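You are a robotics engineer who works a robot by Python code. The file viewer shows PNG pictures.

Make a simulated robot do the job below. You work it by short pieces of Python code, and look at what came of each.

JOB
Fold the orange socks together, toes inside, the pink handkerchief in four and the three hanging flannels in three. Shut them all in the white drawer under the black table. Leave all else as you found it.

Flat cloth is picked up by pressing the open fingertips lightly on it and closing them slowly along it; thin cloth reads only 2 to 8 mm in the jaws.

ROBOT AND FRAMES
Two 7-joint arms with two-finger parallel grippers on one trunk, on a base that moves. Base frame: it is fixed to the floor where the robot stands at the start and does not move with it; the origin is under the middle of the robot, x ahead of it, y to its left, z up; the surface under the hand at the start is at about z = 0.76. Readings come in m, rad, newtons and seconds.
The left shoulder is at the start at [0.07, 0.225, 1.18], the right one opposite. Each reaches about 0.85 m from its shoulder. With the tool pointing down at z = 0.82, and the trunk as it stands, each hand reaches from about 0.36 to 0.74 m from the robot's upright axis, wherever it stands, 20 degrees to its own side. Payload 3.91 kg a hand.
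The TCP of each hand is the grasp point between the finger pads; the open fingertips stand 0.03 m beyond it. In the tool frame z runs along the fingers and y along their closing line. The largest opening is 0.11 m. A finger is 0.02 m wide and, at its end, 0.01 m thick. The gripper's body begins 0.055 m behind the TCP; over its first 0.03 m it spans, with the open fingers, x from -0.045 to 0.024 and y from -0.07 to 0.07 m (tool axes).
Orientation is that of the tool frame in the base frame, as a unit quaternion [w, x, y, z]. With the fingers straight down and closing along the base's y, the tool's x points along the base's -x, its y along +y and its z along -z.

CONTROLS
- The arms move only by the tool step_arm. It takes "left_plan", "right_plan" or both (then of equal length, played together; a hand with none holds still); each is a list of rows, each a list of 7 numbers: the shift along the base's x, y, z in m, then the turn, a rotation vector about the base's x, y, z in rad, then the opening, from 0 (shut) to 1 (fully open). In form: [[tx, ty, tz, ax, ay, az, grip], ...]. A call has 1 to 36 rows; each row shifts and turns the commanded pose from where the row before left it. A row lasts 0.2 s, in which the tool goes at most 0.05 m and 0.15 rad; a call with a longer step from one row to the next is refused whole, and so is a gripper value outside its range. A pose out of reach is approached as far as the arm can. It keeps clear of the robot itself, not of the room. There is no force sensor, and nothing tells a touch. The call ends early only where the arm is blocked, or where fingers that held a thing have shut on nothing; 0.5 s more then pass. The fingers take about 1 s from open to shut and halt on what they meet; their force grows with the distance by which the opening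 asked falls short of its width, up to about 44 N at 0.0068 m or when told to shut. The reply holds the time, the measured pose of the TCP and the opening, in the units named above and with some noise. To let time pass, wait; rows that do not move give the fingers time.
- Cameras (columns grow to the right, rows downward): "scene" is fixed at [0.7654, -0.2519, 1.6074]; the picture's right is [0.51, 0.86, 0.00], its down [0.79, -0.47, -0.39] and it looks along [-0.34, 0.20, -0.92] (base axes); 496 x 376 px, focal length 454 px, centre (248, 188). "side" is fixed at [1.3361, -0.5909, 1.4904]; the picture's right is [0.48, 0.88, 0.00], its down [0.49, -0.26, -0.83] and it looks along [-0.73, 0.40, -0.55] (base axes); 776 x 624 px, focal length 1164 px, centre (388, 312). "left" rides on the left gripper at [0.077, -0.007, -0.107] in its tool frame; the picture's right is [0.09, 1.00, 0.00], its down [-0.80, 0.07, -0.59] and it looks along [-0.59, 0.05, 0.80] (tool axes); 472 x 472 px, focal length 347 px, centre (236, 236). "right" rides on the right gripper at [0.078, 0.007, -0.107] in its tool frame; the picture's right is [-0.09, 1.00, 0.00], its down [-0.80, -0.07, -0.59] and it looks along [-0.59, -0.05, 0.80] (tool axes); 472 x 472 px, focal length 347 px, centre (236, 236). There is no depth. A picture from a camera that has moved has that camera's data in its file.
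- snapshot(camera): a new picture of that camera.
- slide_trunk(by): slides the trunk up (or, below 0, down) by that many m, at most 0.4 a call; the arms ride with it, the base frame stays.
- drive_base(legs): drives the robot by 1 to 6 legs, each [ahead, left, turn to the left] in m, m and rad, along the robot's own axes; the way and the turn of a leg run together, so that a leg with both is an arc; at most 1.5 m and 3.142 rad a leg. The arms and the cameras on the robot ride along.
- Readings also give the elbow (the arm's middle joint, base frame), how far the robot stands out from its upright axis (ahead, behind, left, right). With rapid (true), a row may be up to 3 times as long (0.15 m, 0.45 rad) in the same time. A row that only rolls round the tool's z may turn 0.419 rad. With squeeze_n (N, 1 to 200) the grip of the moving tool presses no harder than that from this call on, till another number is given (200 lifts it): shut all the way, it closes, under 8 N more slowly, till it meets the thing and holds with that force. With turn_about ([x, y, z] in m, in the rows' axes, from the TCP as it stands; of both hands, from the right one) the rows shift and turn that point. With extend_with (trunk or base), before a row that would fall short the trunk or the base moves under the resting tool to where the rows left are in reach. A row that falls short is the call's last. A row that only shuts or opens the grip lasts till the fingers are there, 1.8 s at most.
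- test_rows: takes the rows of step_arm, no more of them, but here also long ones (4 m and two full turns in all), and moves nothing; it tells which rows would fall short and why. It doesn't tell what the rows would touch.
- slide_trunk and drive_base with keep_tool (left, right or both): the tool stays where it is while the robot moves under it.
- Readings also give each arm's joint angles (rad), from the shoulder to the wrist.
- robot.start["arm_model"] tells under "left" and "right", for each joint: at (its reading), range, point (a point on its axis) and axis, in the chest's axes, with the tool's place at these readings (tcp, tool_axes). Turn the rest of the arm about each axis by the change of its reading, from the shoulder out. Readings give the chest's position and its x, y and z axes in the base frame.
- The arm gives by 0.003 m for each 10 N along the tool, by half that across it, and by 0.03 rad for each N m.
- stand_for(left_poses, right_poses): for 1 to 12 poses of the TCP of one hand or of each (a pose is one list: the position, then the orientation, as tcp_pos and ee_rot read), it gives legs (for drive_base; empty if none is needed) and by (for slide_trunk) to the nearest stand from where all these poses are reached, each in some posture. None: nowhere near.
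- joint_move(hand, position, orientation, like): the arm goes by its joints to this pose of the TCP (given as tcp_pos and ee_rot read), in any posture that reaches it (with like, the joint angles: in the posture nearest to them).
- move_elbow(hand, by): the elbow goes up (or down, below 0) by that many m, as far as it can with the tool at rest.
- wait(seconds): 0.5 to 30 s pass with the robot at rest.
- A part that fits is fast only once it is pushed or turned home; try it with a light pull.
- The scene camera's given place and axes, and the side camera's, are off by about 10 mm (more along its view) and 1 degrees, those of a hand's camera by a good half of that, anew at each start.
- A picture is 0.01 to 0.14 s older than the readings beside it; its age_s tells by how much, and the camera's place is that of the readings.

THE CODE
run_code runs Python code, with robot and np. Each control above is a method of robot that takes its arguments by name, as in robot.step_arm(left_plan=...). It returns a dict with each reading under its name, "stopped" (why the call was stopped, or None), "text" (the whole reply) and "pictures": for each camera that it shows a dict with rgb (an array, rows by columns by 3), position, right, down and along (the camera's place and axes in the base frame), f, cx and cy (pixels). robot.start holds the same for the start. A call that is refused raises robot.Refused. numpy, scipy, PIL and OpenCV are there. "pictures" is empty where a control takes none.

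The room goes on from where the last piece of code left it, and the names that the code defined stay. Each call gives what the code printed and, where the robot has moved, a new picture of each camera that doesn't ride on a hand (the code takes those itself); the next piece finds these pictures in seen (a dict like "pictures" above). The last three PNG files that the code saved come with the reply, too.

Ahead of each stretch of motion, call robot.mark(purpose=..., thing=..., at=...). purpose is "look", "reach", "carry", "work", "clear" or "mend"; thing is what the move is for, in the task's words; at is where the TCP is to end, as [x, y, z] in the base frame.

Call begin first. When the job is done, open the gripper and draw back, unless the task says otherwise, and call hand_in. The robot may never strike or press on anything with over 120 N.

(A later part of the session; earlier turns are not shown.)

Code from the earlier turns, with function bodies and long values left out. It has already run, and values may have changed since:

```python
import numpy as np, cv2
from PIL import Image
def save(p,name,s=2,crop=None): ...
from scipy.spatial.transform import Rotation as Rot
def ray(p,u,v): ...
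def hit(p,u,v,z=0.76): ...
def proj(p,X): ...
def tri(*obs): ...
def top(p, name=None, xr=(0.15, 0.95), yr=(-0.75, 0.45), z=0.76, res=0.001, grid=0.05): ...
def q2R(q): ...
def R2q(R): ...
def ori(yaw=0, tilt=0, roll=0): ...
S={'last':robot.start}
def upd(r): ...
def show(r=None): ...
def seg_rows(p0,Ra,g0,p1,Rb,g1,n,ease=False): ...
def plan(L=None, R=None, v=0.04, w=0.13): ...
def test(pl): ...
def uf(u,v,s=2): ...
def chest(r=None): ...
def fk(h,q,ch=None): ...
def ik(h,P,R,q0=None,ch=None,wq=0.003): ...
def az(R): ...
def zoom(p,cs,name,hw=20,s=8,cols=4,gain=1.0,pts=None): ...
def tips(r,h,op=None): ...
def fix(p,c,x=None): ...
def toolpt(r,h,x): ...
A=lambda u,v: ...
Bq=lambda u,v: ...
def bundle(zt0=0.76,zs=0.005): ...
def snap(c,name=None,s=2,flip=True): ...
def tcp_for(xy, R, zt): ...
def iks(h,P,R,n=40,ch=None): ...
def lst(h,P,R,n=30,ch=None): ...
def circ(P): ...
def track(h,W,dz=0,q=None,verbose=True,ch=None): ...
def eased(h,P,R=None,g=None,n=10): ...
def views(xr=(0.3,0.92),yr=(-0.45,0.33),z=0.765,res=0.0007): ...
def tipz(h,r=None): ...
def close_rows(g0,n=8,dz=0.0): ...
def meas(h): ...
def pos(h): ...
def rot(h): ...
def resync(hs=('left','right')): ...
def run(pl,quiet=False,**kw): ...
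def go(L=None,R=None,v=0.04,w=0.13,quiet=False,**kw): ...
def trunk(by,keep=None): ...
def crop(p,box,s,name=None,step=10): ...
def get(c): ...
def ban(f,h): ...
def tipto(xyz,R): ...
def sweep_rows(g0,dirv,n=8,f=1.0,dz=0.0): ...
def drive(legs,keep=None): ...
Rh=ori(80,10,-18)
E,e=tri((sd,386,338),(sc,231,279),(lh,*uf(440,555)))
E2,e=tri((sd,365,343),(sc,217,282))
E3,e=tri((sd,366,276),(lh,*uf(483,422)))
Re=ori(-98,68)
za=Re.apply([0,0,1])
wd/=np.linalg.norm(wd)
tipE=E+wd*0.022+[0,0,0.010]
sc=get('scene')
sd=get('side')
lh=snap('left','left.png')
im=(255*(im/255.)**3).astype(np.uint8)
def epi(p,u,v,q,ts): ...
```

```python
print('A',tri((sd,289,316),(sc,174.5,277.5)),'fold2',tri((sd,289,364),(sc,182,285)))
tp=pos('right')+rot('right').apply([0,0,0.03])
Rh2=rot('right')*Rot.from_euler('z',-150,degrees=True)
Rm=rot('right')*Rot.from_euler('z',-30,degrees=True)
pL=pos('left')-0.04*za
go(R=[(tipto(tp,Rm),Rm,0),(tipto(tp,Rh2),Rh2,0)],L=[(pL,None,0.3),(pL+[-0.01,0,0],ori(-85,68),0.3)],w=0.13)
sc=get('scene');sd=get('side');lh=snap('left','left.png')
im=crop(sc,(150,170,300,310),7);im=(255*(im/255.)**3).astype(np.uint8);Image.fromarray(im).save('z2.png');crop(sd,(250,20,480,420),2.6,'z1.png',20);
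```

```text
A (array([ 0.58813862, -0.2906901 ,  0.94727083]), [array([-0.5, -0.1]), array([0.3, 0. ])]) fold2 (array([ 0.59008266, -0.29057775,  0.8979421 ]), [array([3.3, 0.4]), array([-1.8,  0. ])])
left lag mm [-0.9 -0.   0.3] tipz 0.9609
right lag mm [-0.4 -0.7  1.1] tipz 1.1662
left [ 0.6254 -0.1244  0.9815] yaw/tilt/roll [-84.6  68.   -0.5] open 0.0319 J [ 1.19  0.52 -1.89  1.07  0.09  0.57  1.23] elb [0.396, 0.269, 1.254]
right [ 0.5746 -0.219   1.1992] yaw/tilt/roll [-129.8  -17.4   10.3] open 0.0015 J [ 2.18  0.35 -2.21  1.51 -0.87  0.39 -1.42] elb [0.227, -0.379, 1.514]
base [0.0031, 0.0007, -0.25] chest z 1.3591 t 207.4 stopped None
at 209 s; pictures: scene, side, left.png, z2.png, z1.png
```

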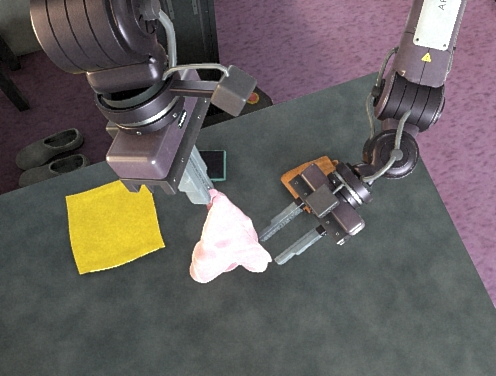

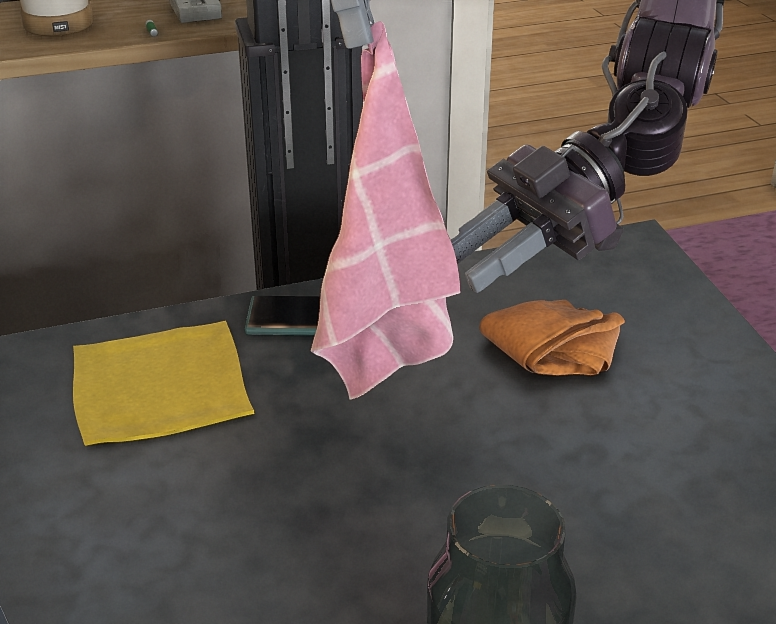

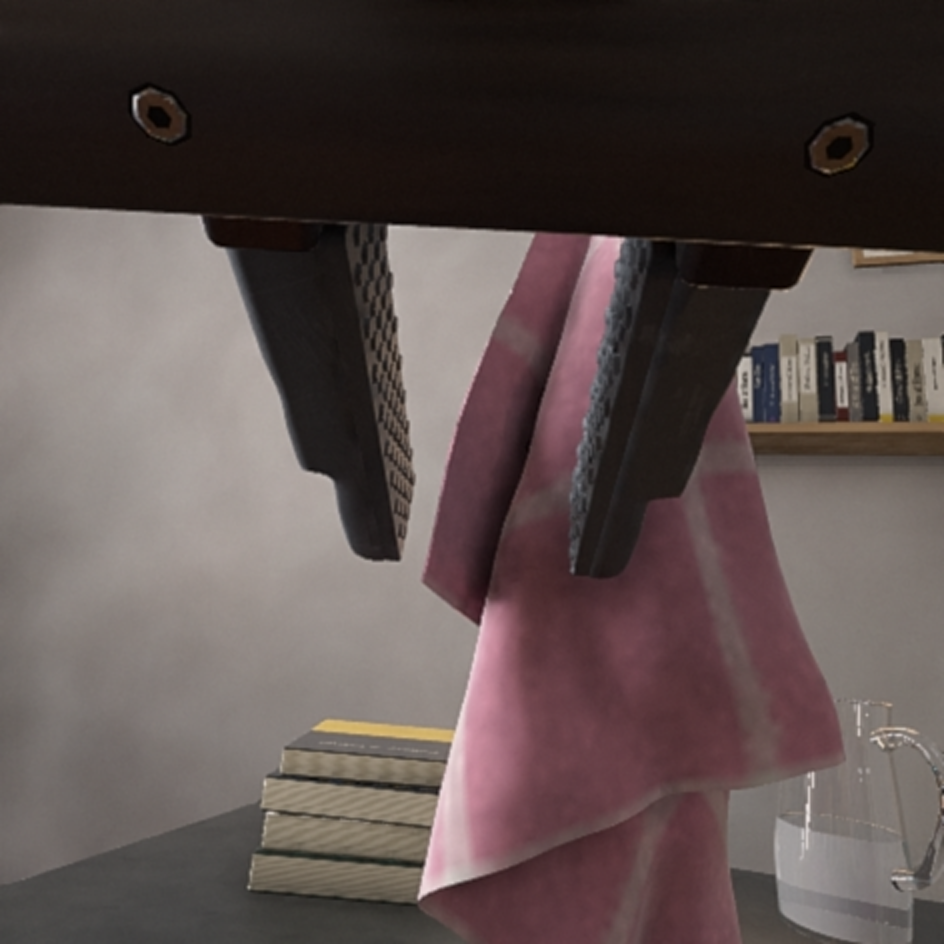

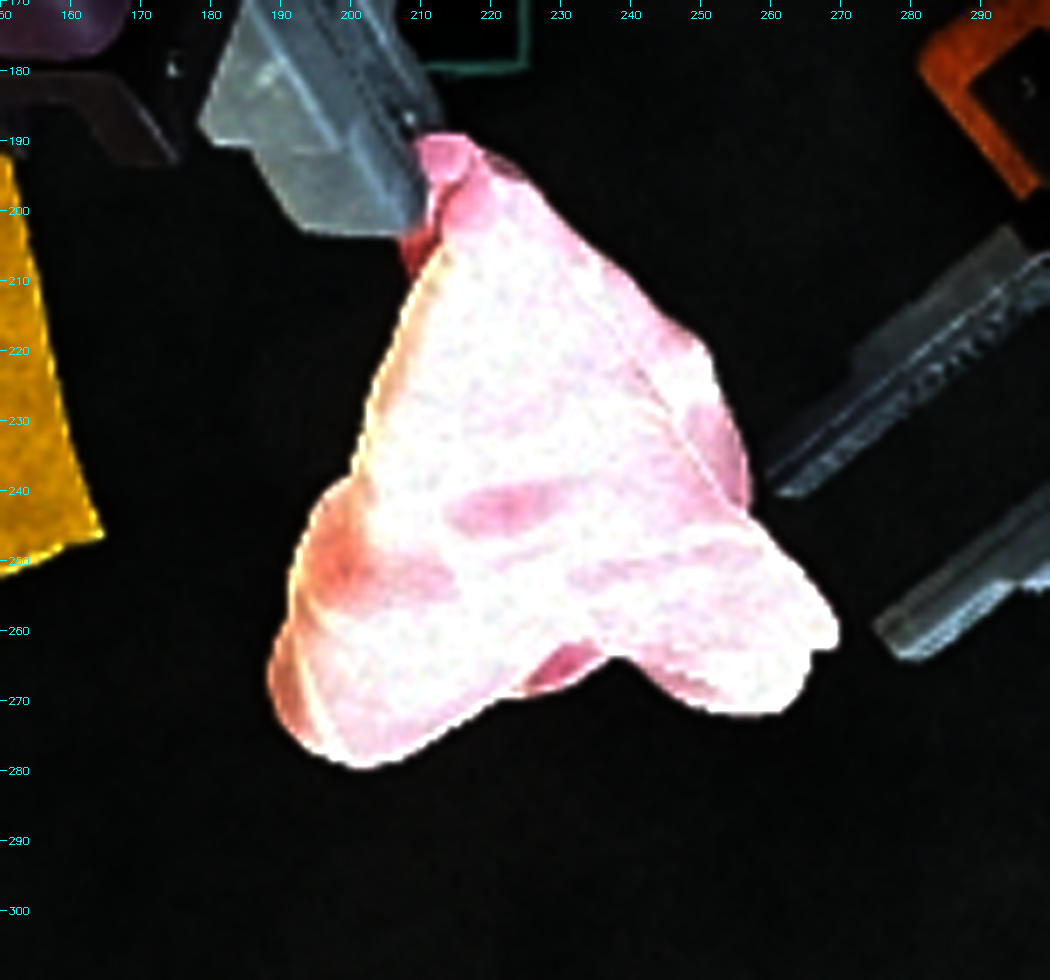

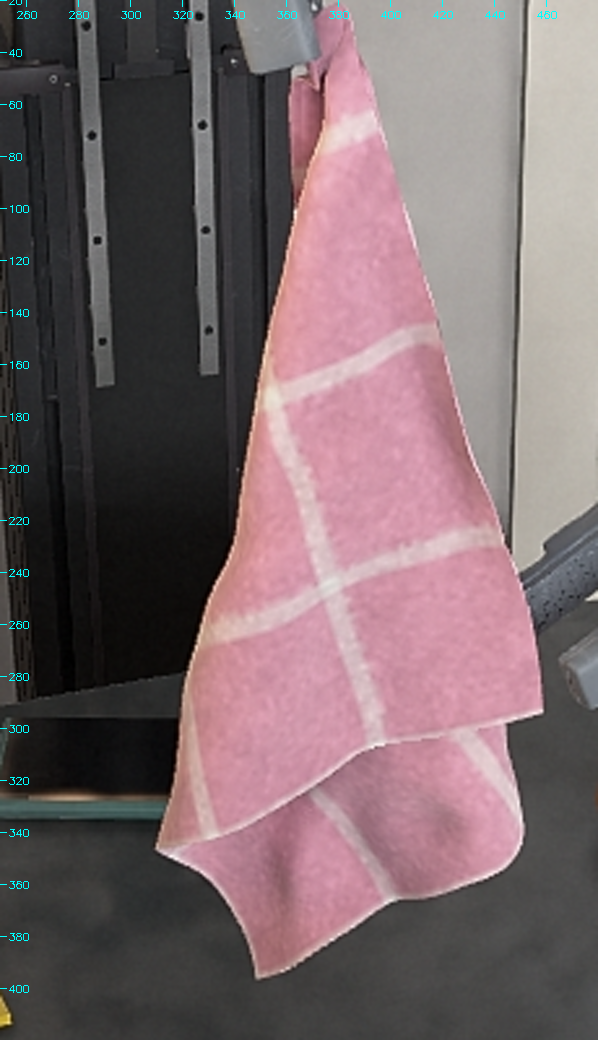

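```python
A_,e=tri((sd,458,294),(sc,270,261),(lh,*uf(422,581)));print('A',A_,e)
A3,e=tri((sd,442,227),(lh,*uf(500,326)));print('edge stripe',A3,e)
A2,e=tri((sd,395,306),(sc,237.5,263.5));print('bottom stripe',A2,e)
F2,e=tri((sd,451,338),(lh,*uf(419,900)));print('fold low',F2,e)
for uv in [(490,590),(505,525),(470,680)]:
    o_,d_=ray(lh,*uf(*uv));print([(o_+d_*((y-o_[1])/d_[1])).round(3).tolist() for y in(-0.18,-0.195,-0.21)])
print(tips(S['last'],'left').round(3))
```

```text
A [ 0.64036401 -0.15699644  0.95916401] [array([-0.1, -0.4]), array([0.4, 0.5]), array([-1.9, -0.5])]
edge stripe [ 0.63078126 -0.16883144  1.02213453] [array([-0.,  0.]), array([-0.,  0.])]
bottom stripe [ 0.61453889 -0.20111088  0.94495706] [array([2.4, 0.1]), array([-1.4,  0. ])]
fold low [ 0.63285665 -0.15506157  0.90459908] [array([2.4, 3.1]), array([-7.8,  6.7])]
[[0.63, -0.18, 0.96], [0.631, -0.195, 0.961], [0.633, -0.21, 0.962]]
[[0.627, -0.18, 0.976], [0.628, -0.195, 0.978], [0.63, -0.21, 0.981]]
[[0.633, -0.18, 0.94], [0.634, -0.195, 0.939], [0.636, -0.21, 0.938]]
[[ 0.612 -0.157  0.98 ]
 [ 0.612 -0.15   0.961]
 [ 0.602 -0.158  0.98 ]
 [ 0.602 -0.151  0.961]
 [ 0.644 -0.154  0.979]
 [ 0.643 -0.147  0.961]
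 [ 0.654 -0.154  0.979]
 [ 0.653 -0.146  0.961]]
at 209 s; pictures: none, as the robot has not moved
```

```python
Re=ori(-100,68);za=Re.apply([0,0,1])
t1=np.array([0.644,-0.152,0.972]);t2=np.array([0.646,-0.165,0.971]);t3=np.array([0.648,-0.178,0.969])
go(L=[(tipto(t1,Re),Re,0.17,0.01),(None,None,0.17),(None,None,0.17),(tipto(t2,Re),Re,0.17,0.005),(tipto(t3,Re),Re,0.17,0.005)])
lh=snap('left','left.png');sd=get('side');crop(sd,(380,180,560,360),5,'z1.png',20);
```

```text
left lag mm [ 2.1 -1.3 -1. ] tipz 0.9586
left [ 0.6549 -0.1519  0.9792] yaw/tilt/roll [-99.2  68.1  -1. ] open 0.0186 J [ 1.13  0.06 -1.9   0.22  0.02  1.18  1.18] elb [0.383, 0.135, 1.224]
right [ 0.5742 -0.2189  1.1994] yaw/tilt/roll [-130.   -17.4   10.2] open 0.0015 J [ 2.18  0.35 -2.21  1.51 -0.87  0.39 -1.42] elb [0.227, -0.379, 1.514]
base [0.0031, 0.0007, -0.25] chest z 1.3591 t 211.5 stopped None
at 212 s; pictures: scene, side, left.png, z1.png
```

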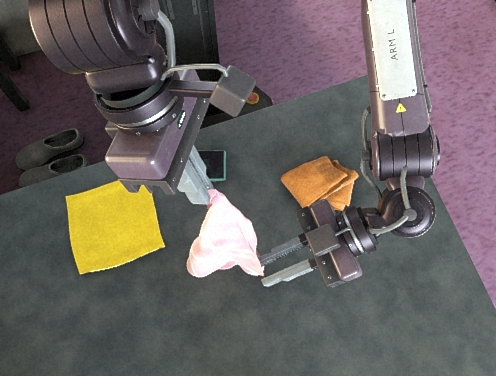

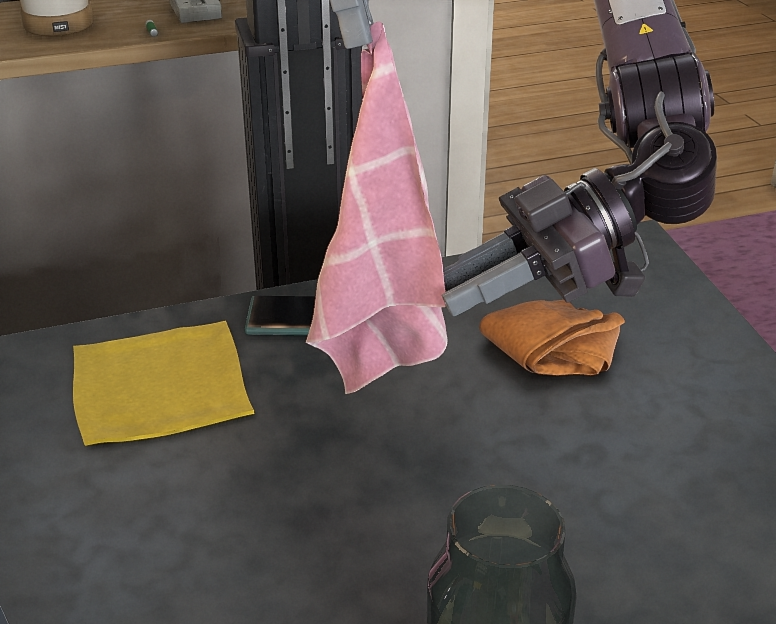

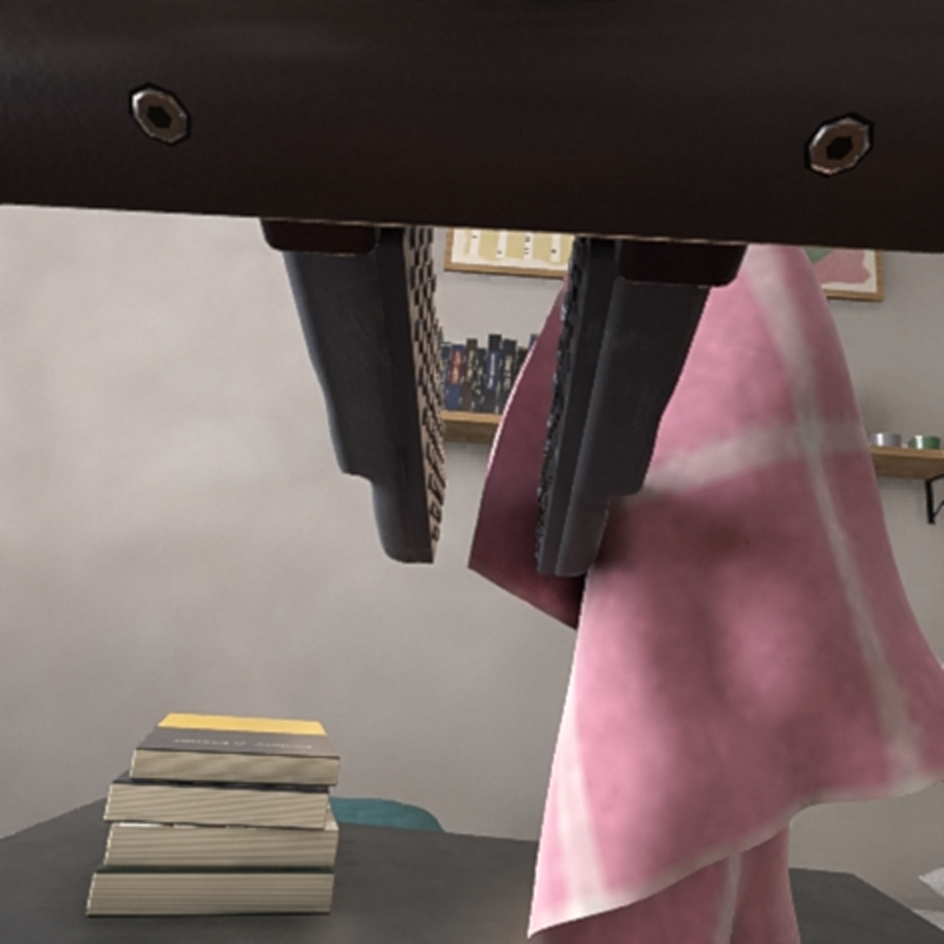

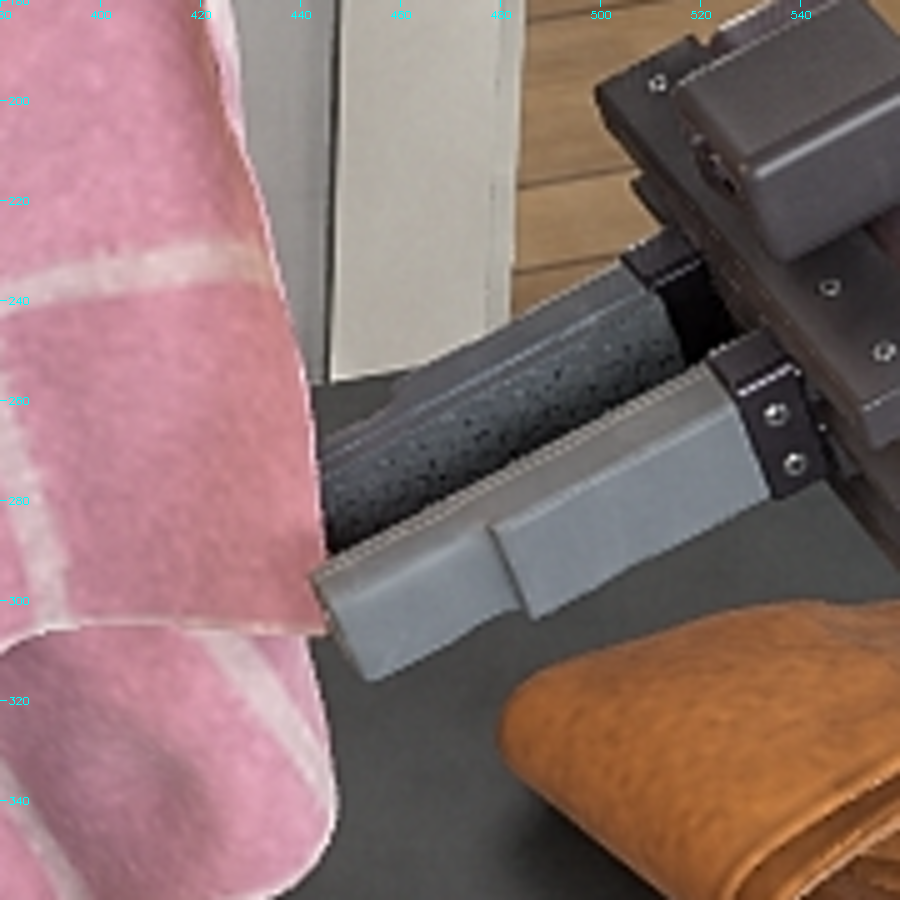

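```python
go(R=[(pos('right')+[0.008,0.014,0.0],None,0,0.003)],L=[(pos('left')+[-0.008,-0.002,0.0],None,0.2,0.003)])
lh=snap('left','left.png');sd=get('side');crop(sd,(380,180,560,360),5,'z1.png',20);
```

```text
left lag mm [-0.9 -0.4  1.3] tipz 0.9611
right lag mm [-1.3 -0.7  1.4] tipz 1.1665
left [ 0.6439 -0.153   0.9815] yaw/tilt/roll [-100.    68.3    0. ] open 0.0217 J [ 1.17  0.19 -1.91  0.49  0.04  1.05  1.18] elb [0.396, 0.172, 1.236]
right [ 0.5817 -0.205   1.1995] yaw/tilt/roll [-130.   -17.4   10.2] open 0.0015 J [ 2.16  0.3  -2.2   1.47 -0.87  0.4  -1.4 ] elb [0.235, -0.368, 1.512]
base [0.0031, 0.0007, -0.25] chest z 1.3591 t 214.4 stopped None
at 215 s; pictures: scene, side, left.png, z1.png
```

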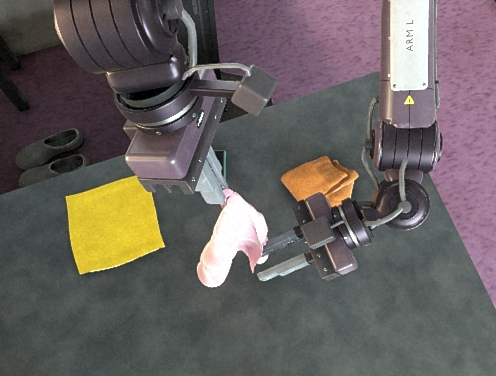

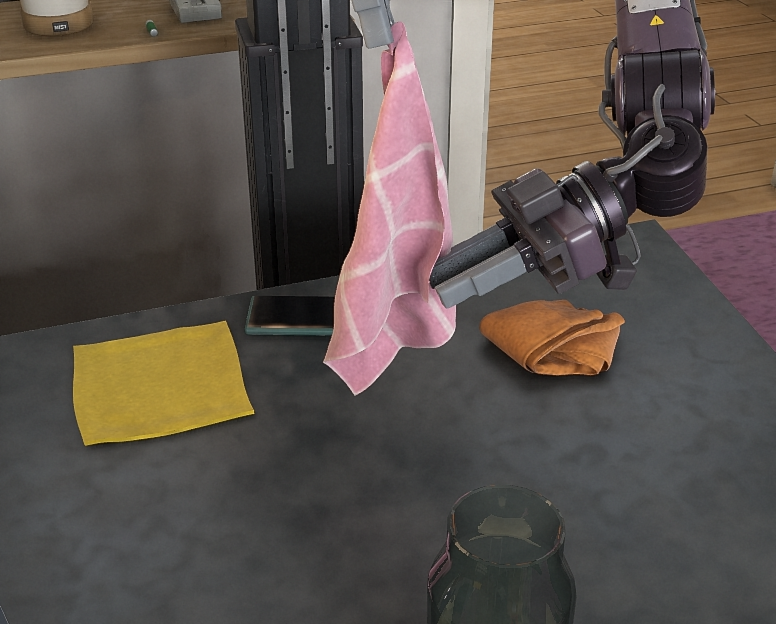

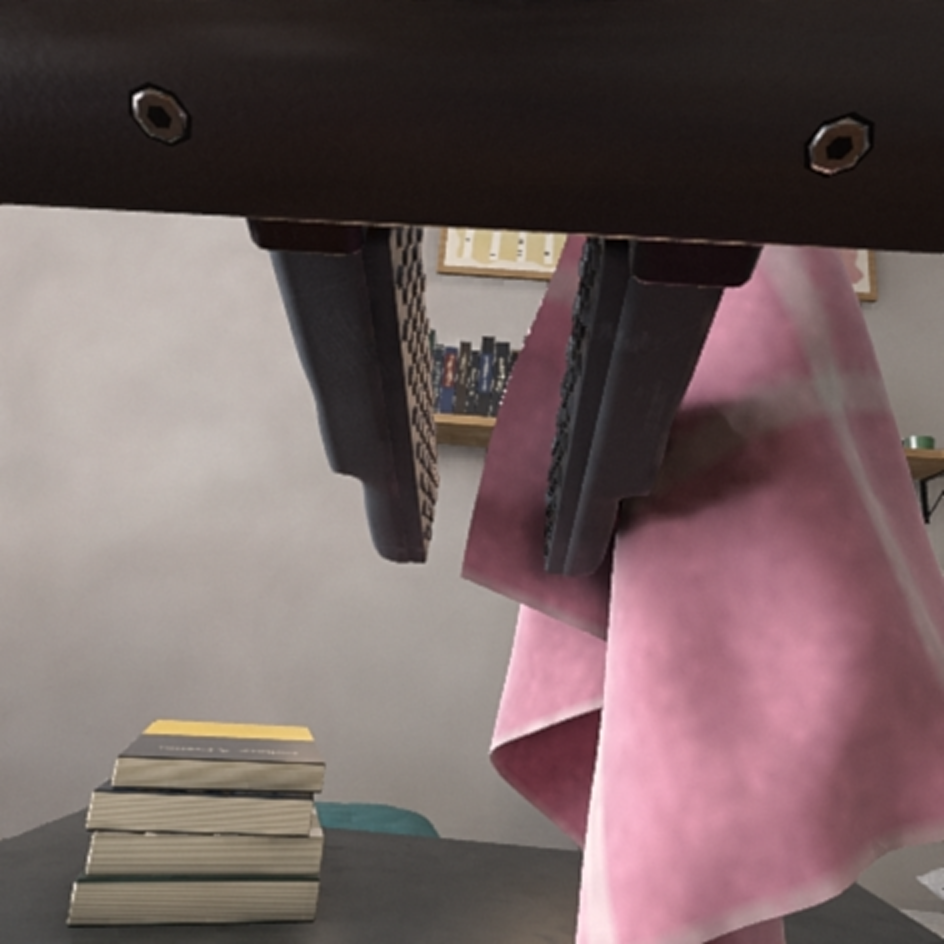

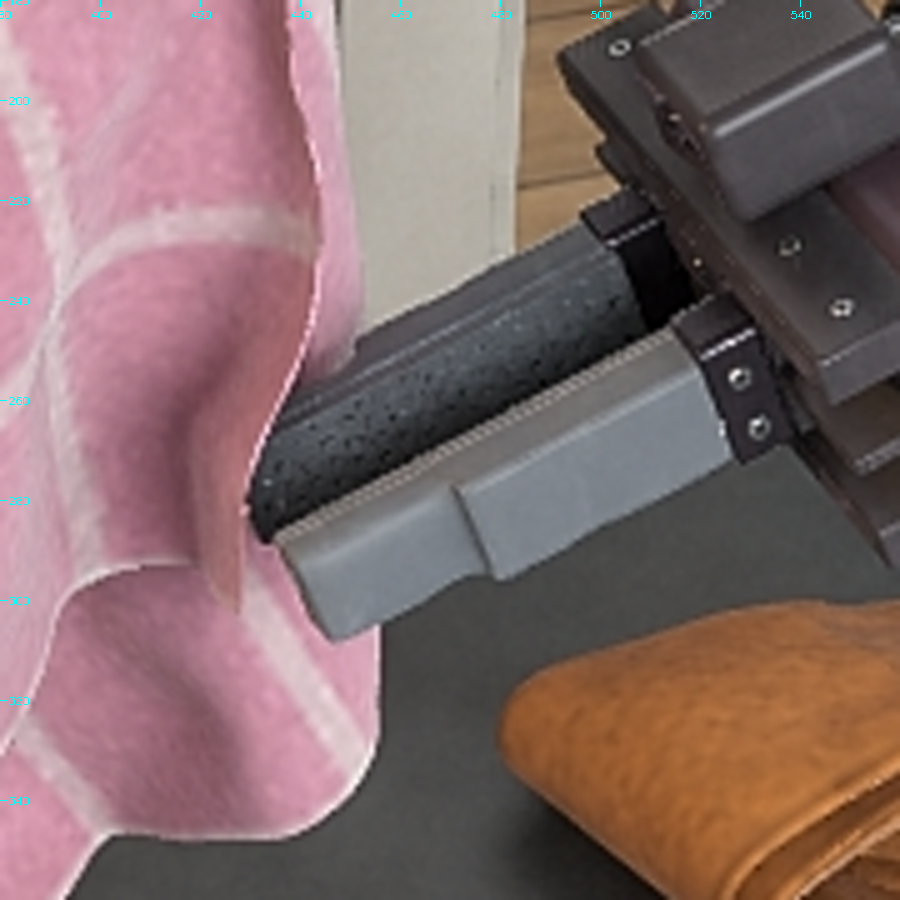

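```python
tp=pos('right')+rot('right').apply([0,0,0.03]);Rn=rot('right')*Rot.from_euler('z',-15,degrees=True)
go(L=[(pos('left')-0.06*za,None,0.22,0.015)],R=[(tipto(tp+[-0.008,-0.004,0],Rn),Rn,0)])
upd(robot.wait(seconds=1.0))
sc=get('scene');sd=get('side');lh=snap('left','left.png')
im=crop(sc,(180,190,300,300),8);im=(255*(im/255.)**3).astype(np.uint8);Image.fromarray(im).save('z2.png');crop(sd,(340,180,540,380),5,'z1.png',20);
```

```text
left lag mm [-2.3  0.1  1.1] tipz 0.9832
right lag mm [-0.9 -0.6  1.2] tipz 1.1661
left [ 0.6522 -0.0977  1.0038] yaw/tilt/roll [-100.    67.9    0.2] open 0.0247 J [ 1.24  0.39 -1.92  0.71  0.02  1.04  1.16] elb [0.406, 0.23, 1.261]
right [ 0.5741 -0.2089  1.1993] yaw/tilt/roll [-115.   -14.2   14.5] open 0.0015 J [ 2.19  0.32 -2.22  1.52 -0.85  0.39 -1.64] elb [0.229, -0.372, 1.518]
base [0.0031, 0.0007, -0.25] chest z 1.3589 t 216.5 stopped None
at 219 s; pictures: scene, side, left.png, z2.png, z1.png
```

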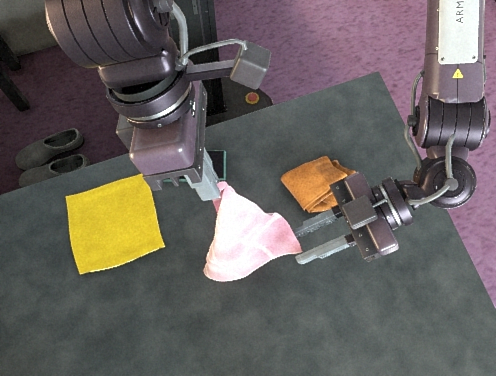

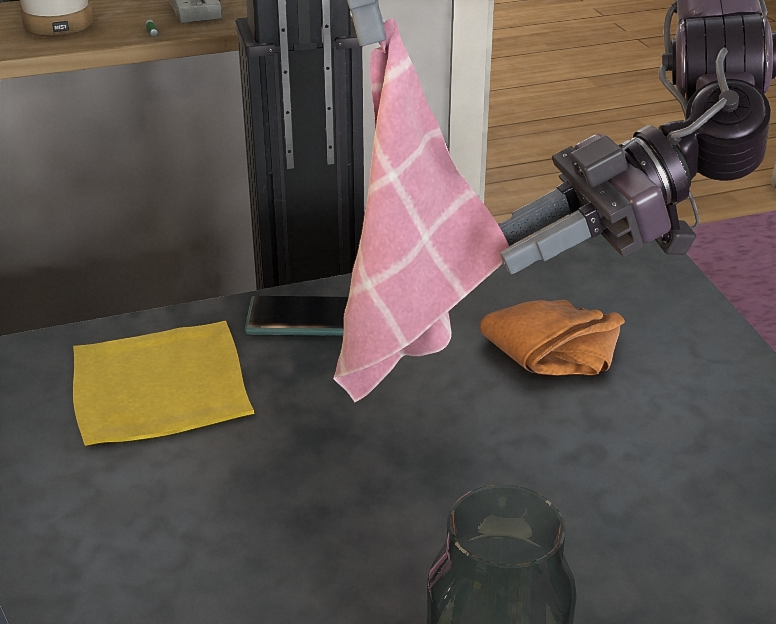

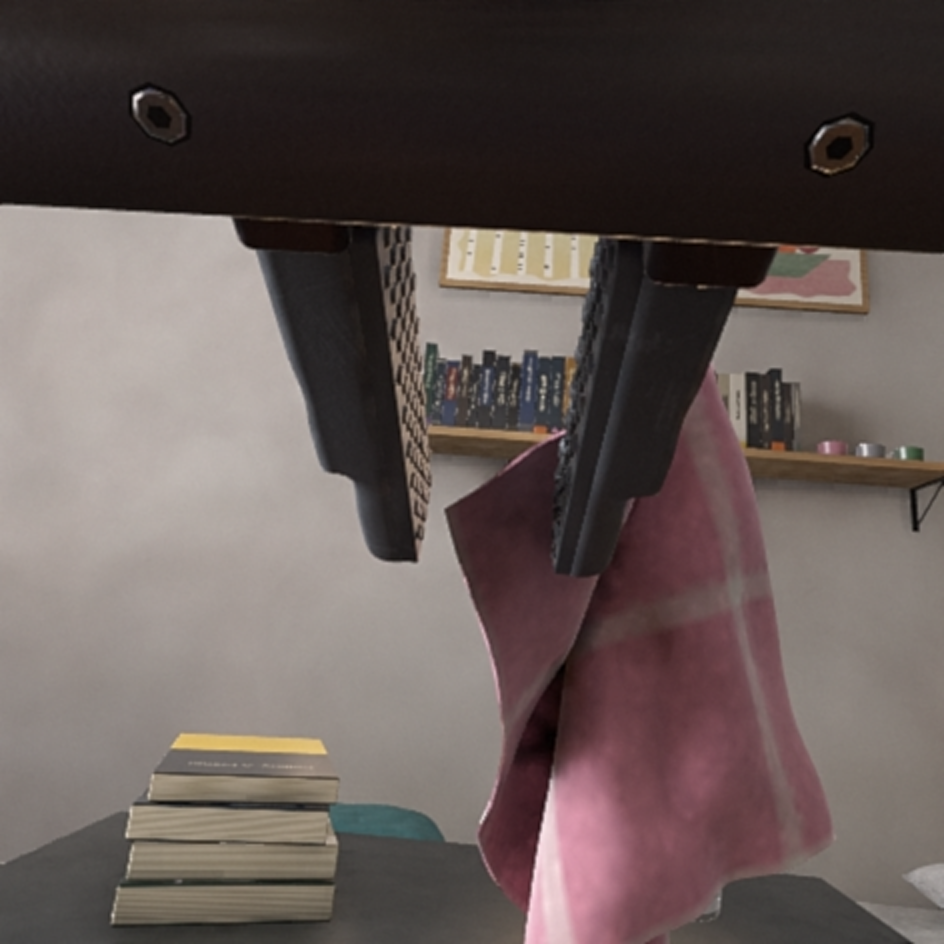

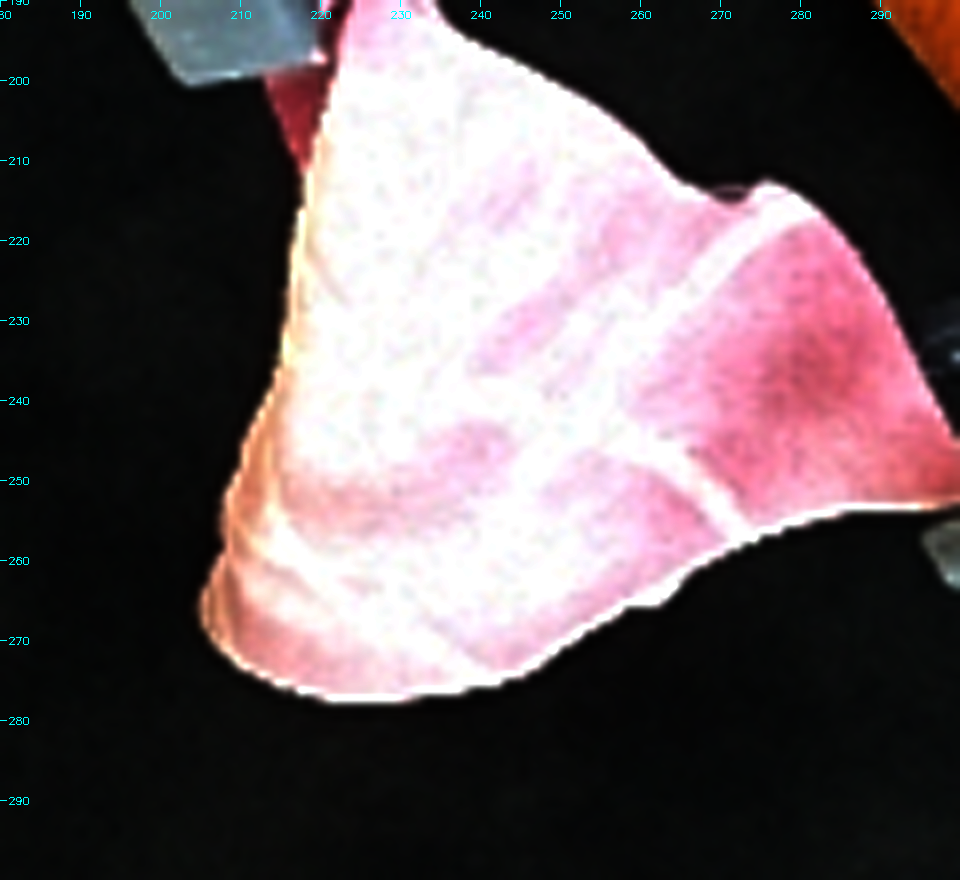

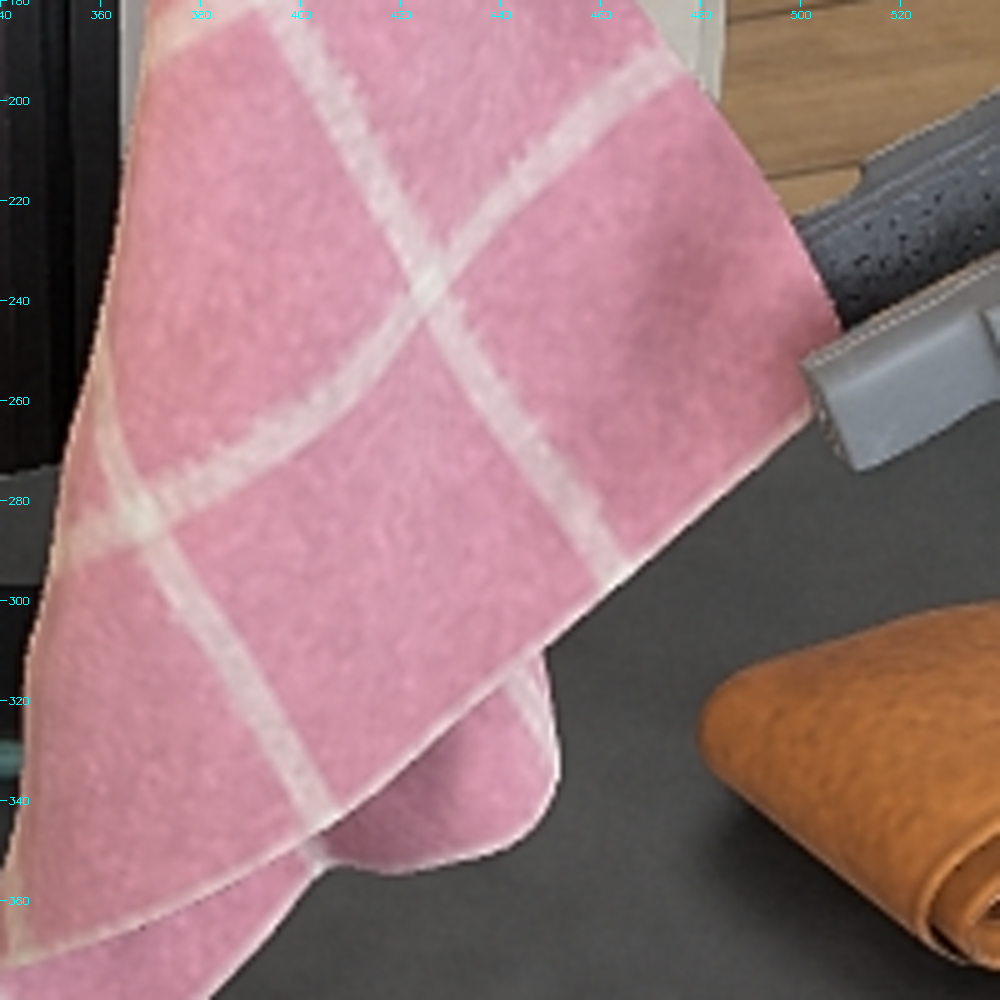

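```python
yv=rot('left').apply([0,-1,0]);print(yv)
run({'left_plan':sweep_rows(0.22,yv,6,1.0)})
lh=snap('left','left.png');sd=get('side');crop(sd,(380,160,580,340),5,'z1.png',20);
```

```text
[-9.84807753e-01  1.73648178e-01 -3.33066907e-16]
left lag mm [-1.2  0.  -0. ] tipz 0.9821
left [ 0.6414 -0.0957  1.0027] yaw/tilt/roll [-99.2  68.   -0.8] open 0.0019 J [ 1.25  0.44 -1.93  0.8   0.01  1.    1.16] elb [0.405, 0.243, 1.264]
right [ 0.5741 -0.2089  1.1992] yaw/tilt/roll [-115.1  -14.2   14.6] open 0.0015 J [ 2.19  0.32 -2.22  1.52 -0.85  0.39 -1.64] elb [0.229, -0.372, 1.517]
base [0.0031, 0.0007, -0.25] chest z 1.3589 t 222.0 stopped None
at 223 s; pictures: scene, side, left.png, z1.png
```

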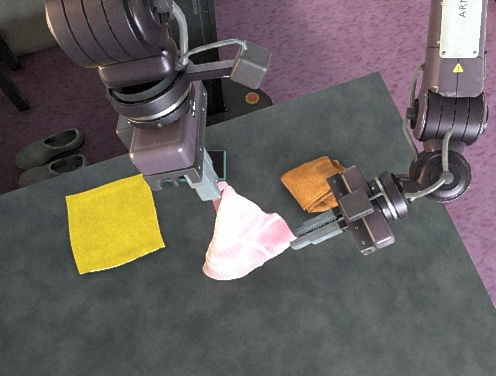

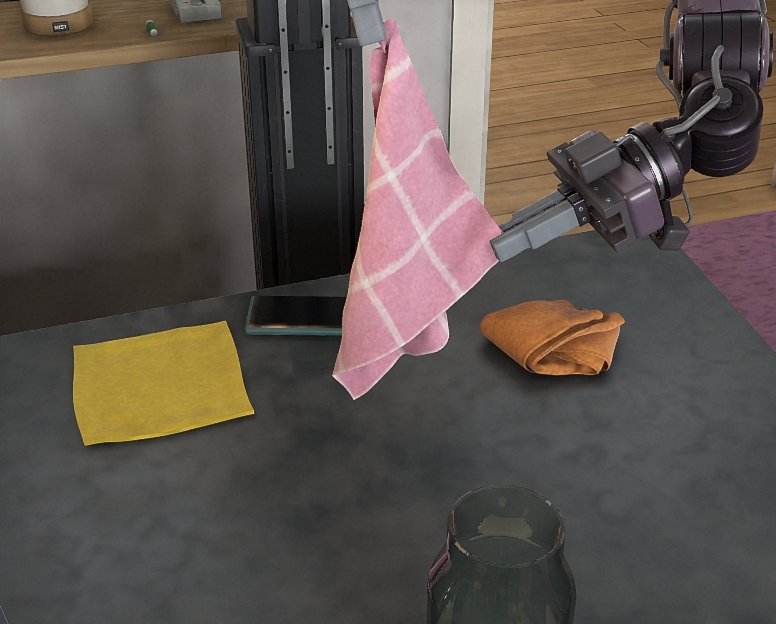

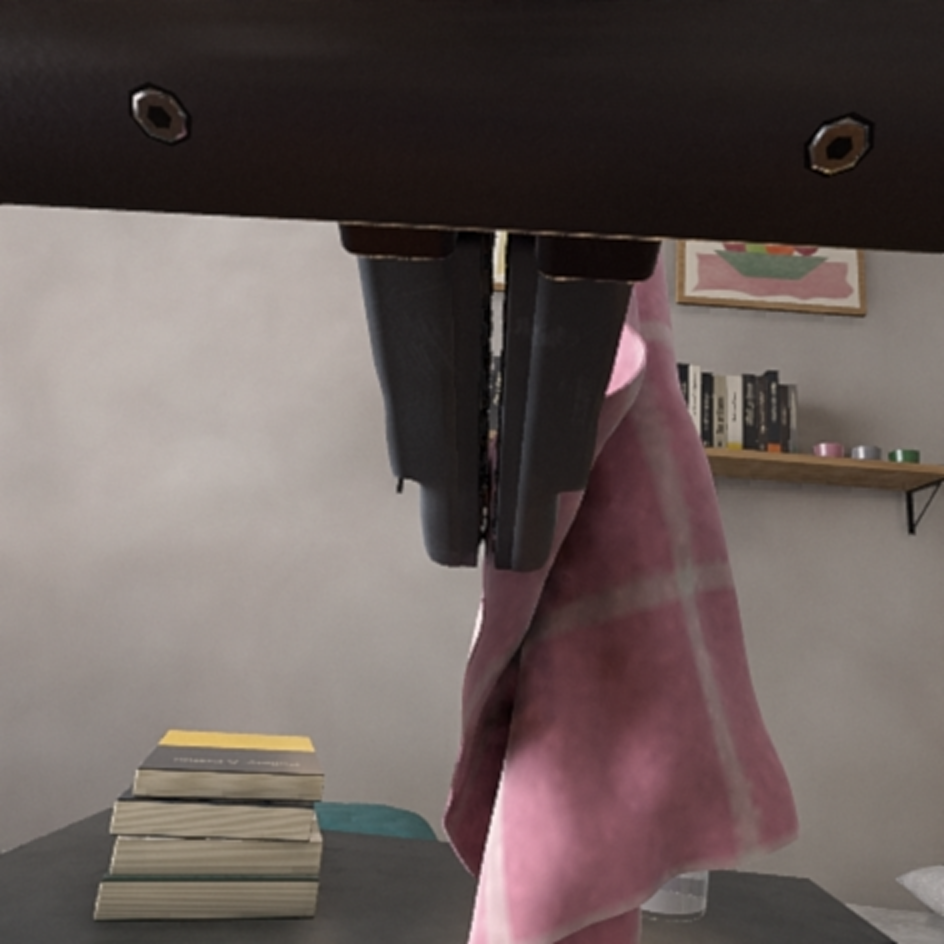

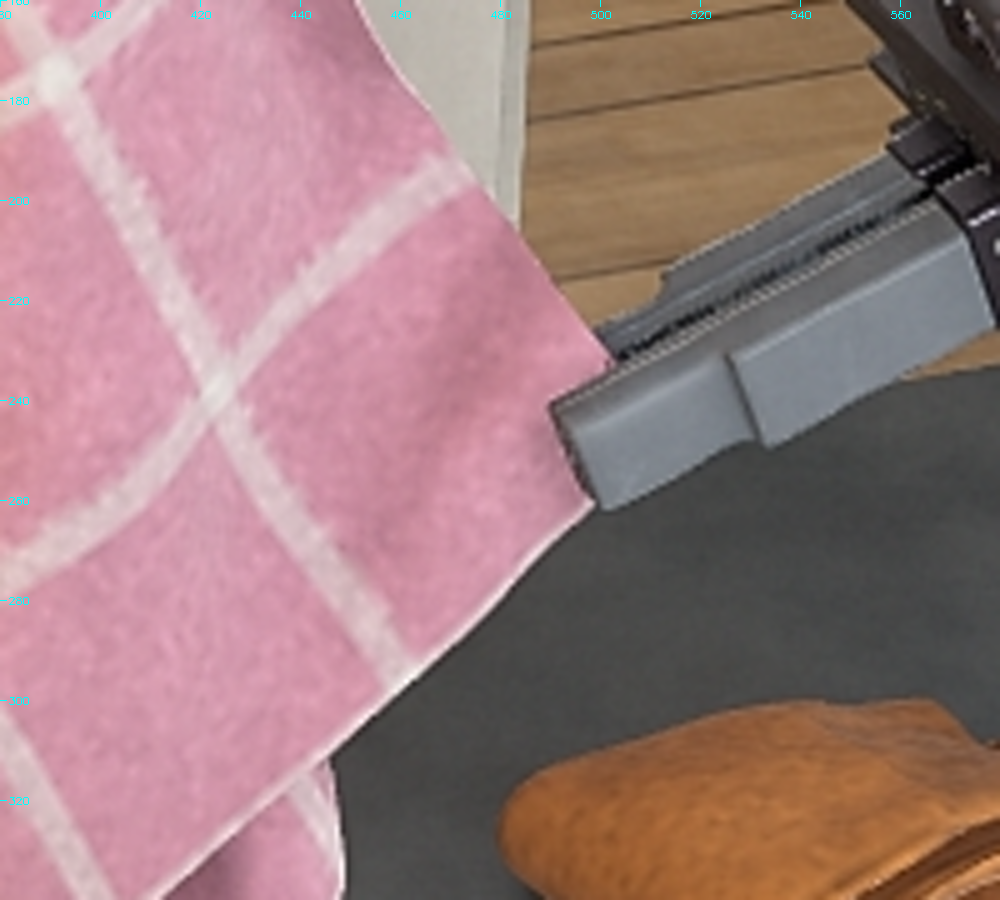

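```python
robot.mark(purpose='work',thing='pink handkerchief',at=[0.52,-0.09,1.08])
RLh=ori(-90,12,22);RRh=ori(-90,-5,22)
Rm=ori(-95,42,10)
go(L=[(tipto((0.585,-0.10,1.07),Rm),Rm,0),(tipto((0.53,-0.09,1.13),RLh),RLh,0)],R=[(tipto((0.555,-0.265,1.16),ori(-100,-10,18)),ori(-100,-10,18),0),(tipto((0.53,-0.31,1.13),RRh),RRh,0)],v=0.02,w=0.1)
trunk(-0.08)
sd=get('side');crop(sd,(180,40,560,400),2.8,'z1.png',20);lh=snap('left','left.png');rh=snap('right','right.png')
```

```text
left lag mm [-2.5 -1.1  0.9] tipz 1.1248
right lag mm [-2.1 -1.8  1.2] tipz 1.1263
left [ 0.5163 -0.0853  1.1581] yaw/tilt/roll [-89.9  12.1  22. ] open 0.0019 J [ 2.14  0.38 -2.09  1.9  -0.99 -0.02  1.79] elb [0.385, 0.233, 1.505]
right [ 0.5167 -0.3142  1.1589] yaw/tilt/roll [-90.5  -5.2  21.7] open 0.0015 J [ 2.13  0.72 -2.2   1.75 -0.92  0.16 -2.31] elb [0.168, -0.465, 1.477]
base [0.0031, 0.0007, -0.25] chest z 1.3603 t 226.6 stopped None
left [ 0.5163 -0.085   1.0785] yaw/tilt/roll [-89.8  12.2  22. ] open 0.0019 J [ 2.14  0.38 -2.09  1.9  -0.99 -0.01  1.79] elb [0.384, 0.233, 1.4251]
right [ 0.517  -0.3145  1.0792] yaw/tilt/roll [-90.   -5.2  21.6] open 0.0015 J [ 2.13  0.72 -2.19  1.75 -0.92  0.16 -2.33] elb [0.167, -0.466, 1.395]
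base [0.0031, 0.0007, -0.25] chest z 1.2797 t 228.5 stopped None
at 229 s; pictures: scene, side, z1.png, left.png, right.png
```

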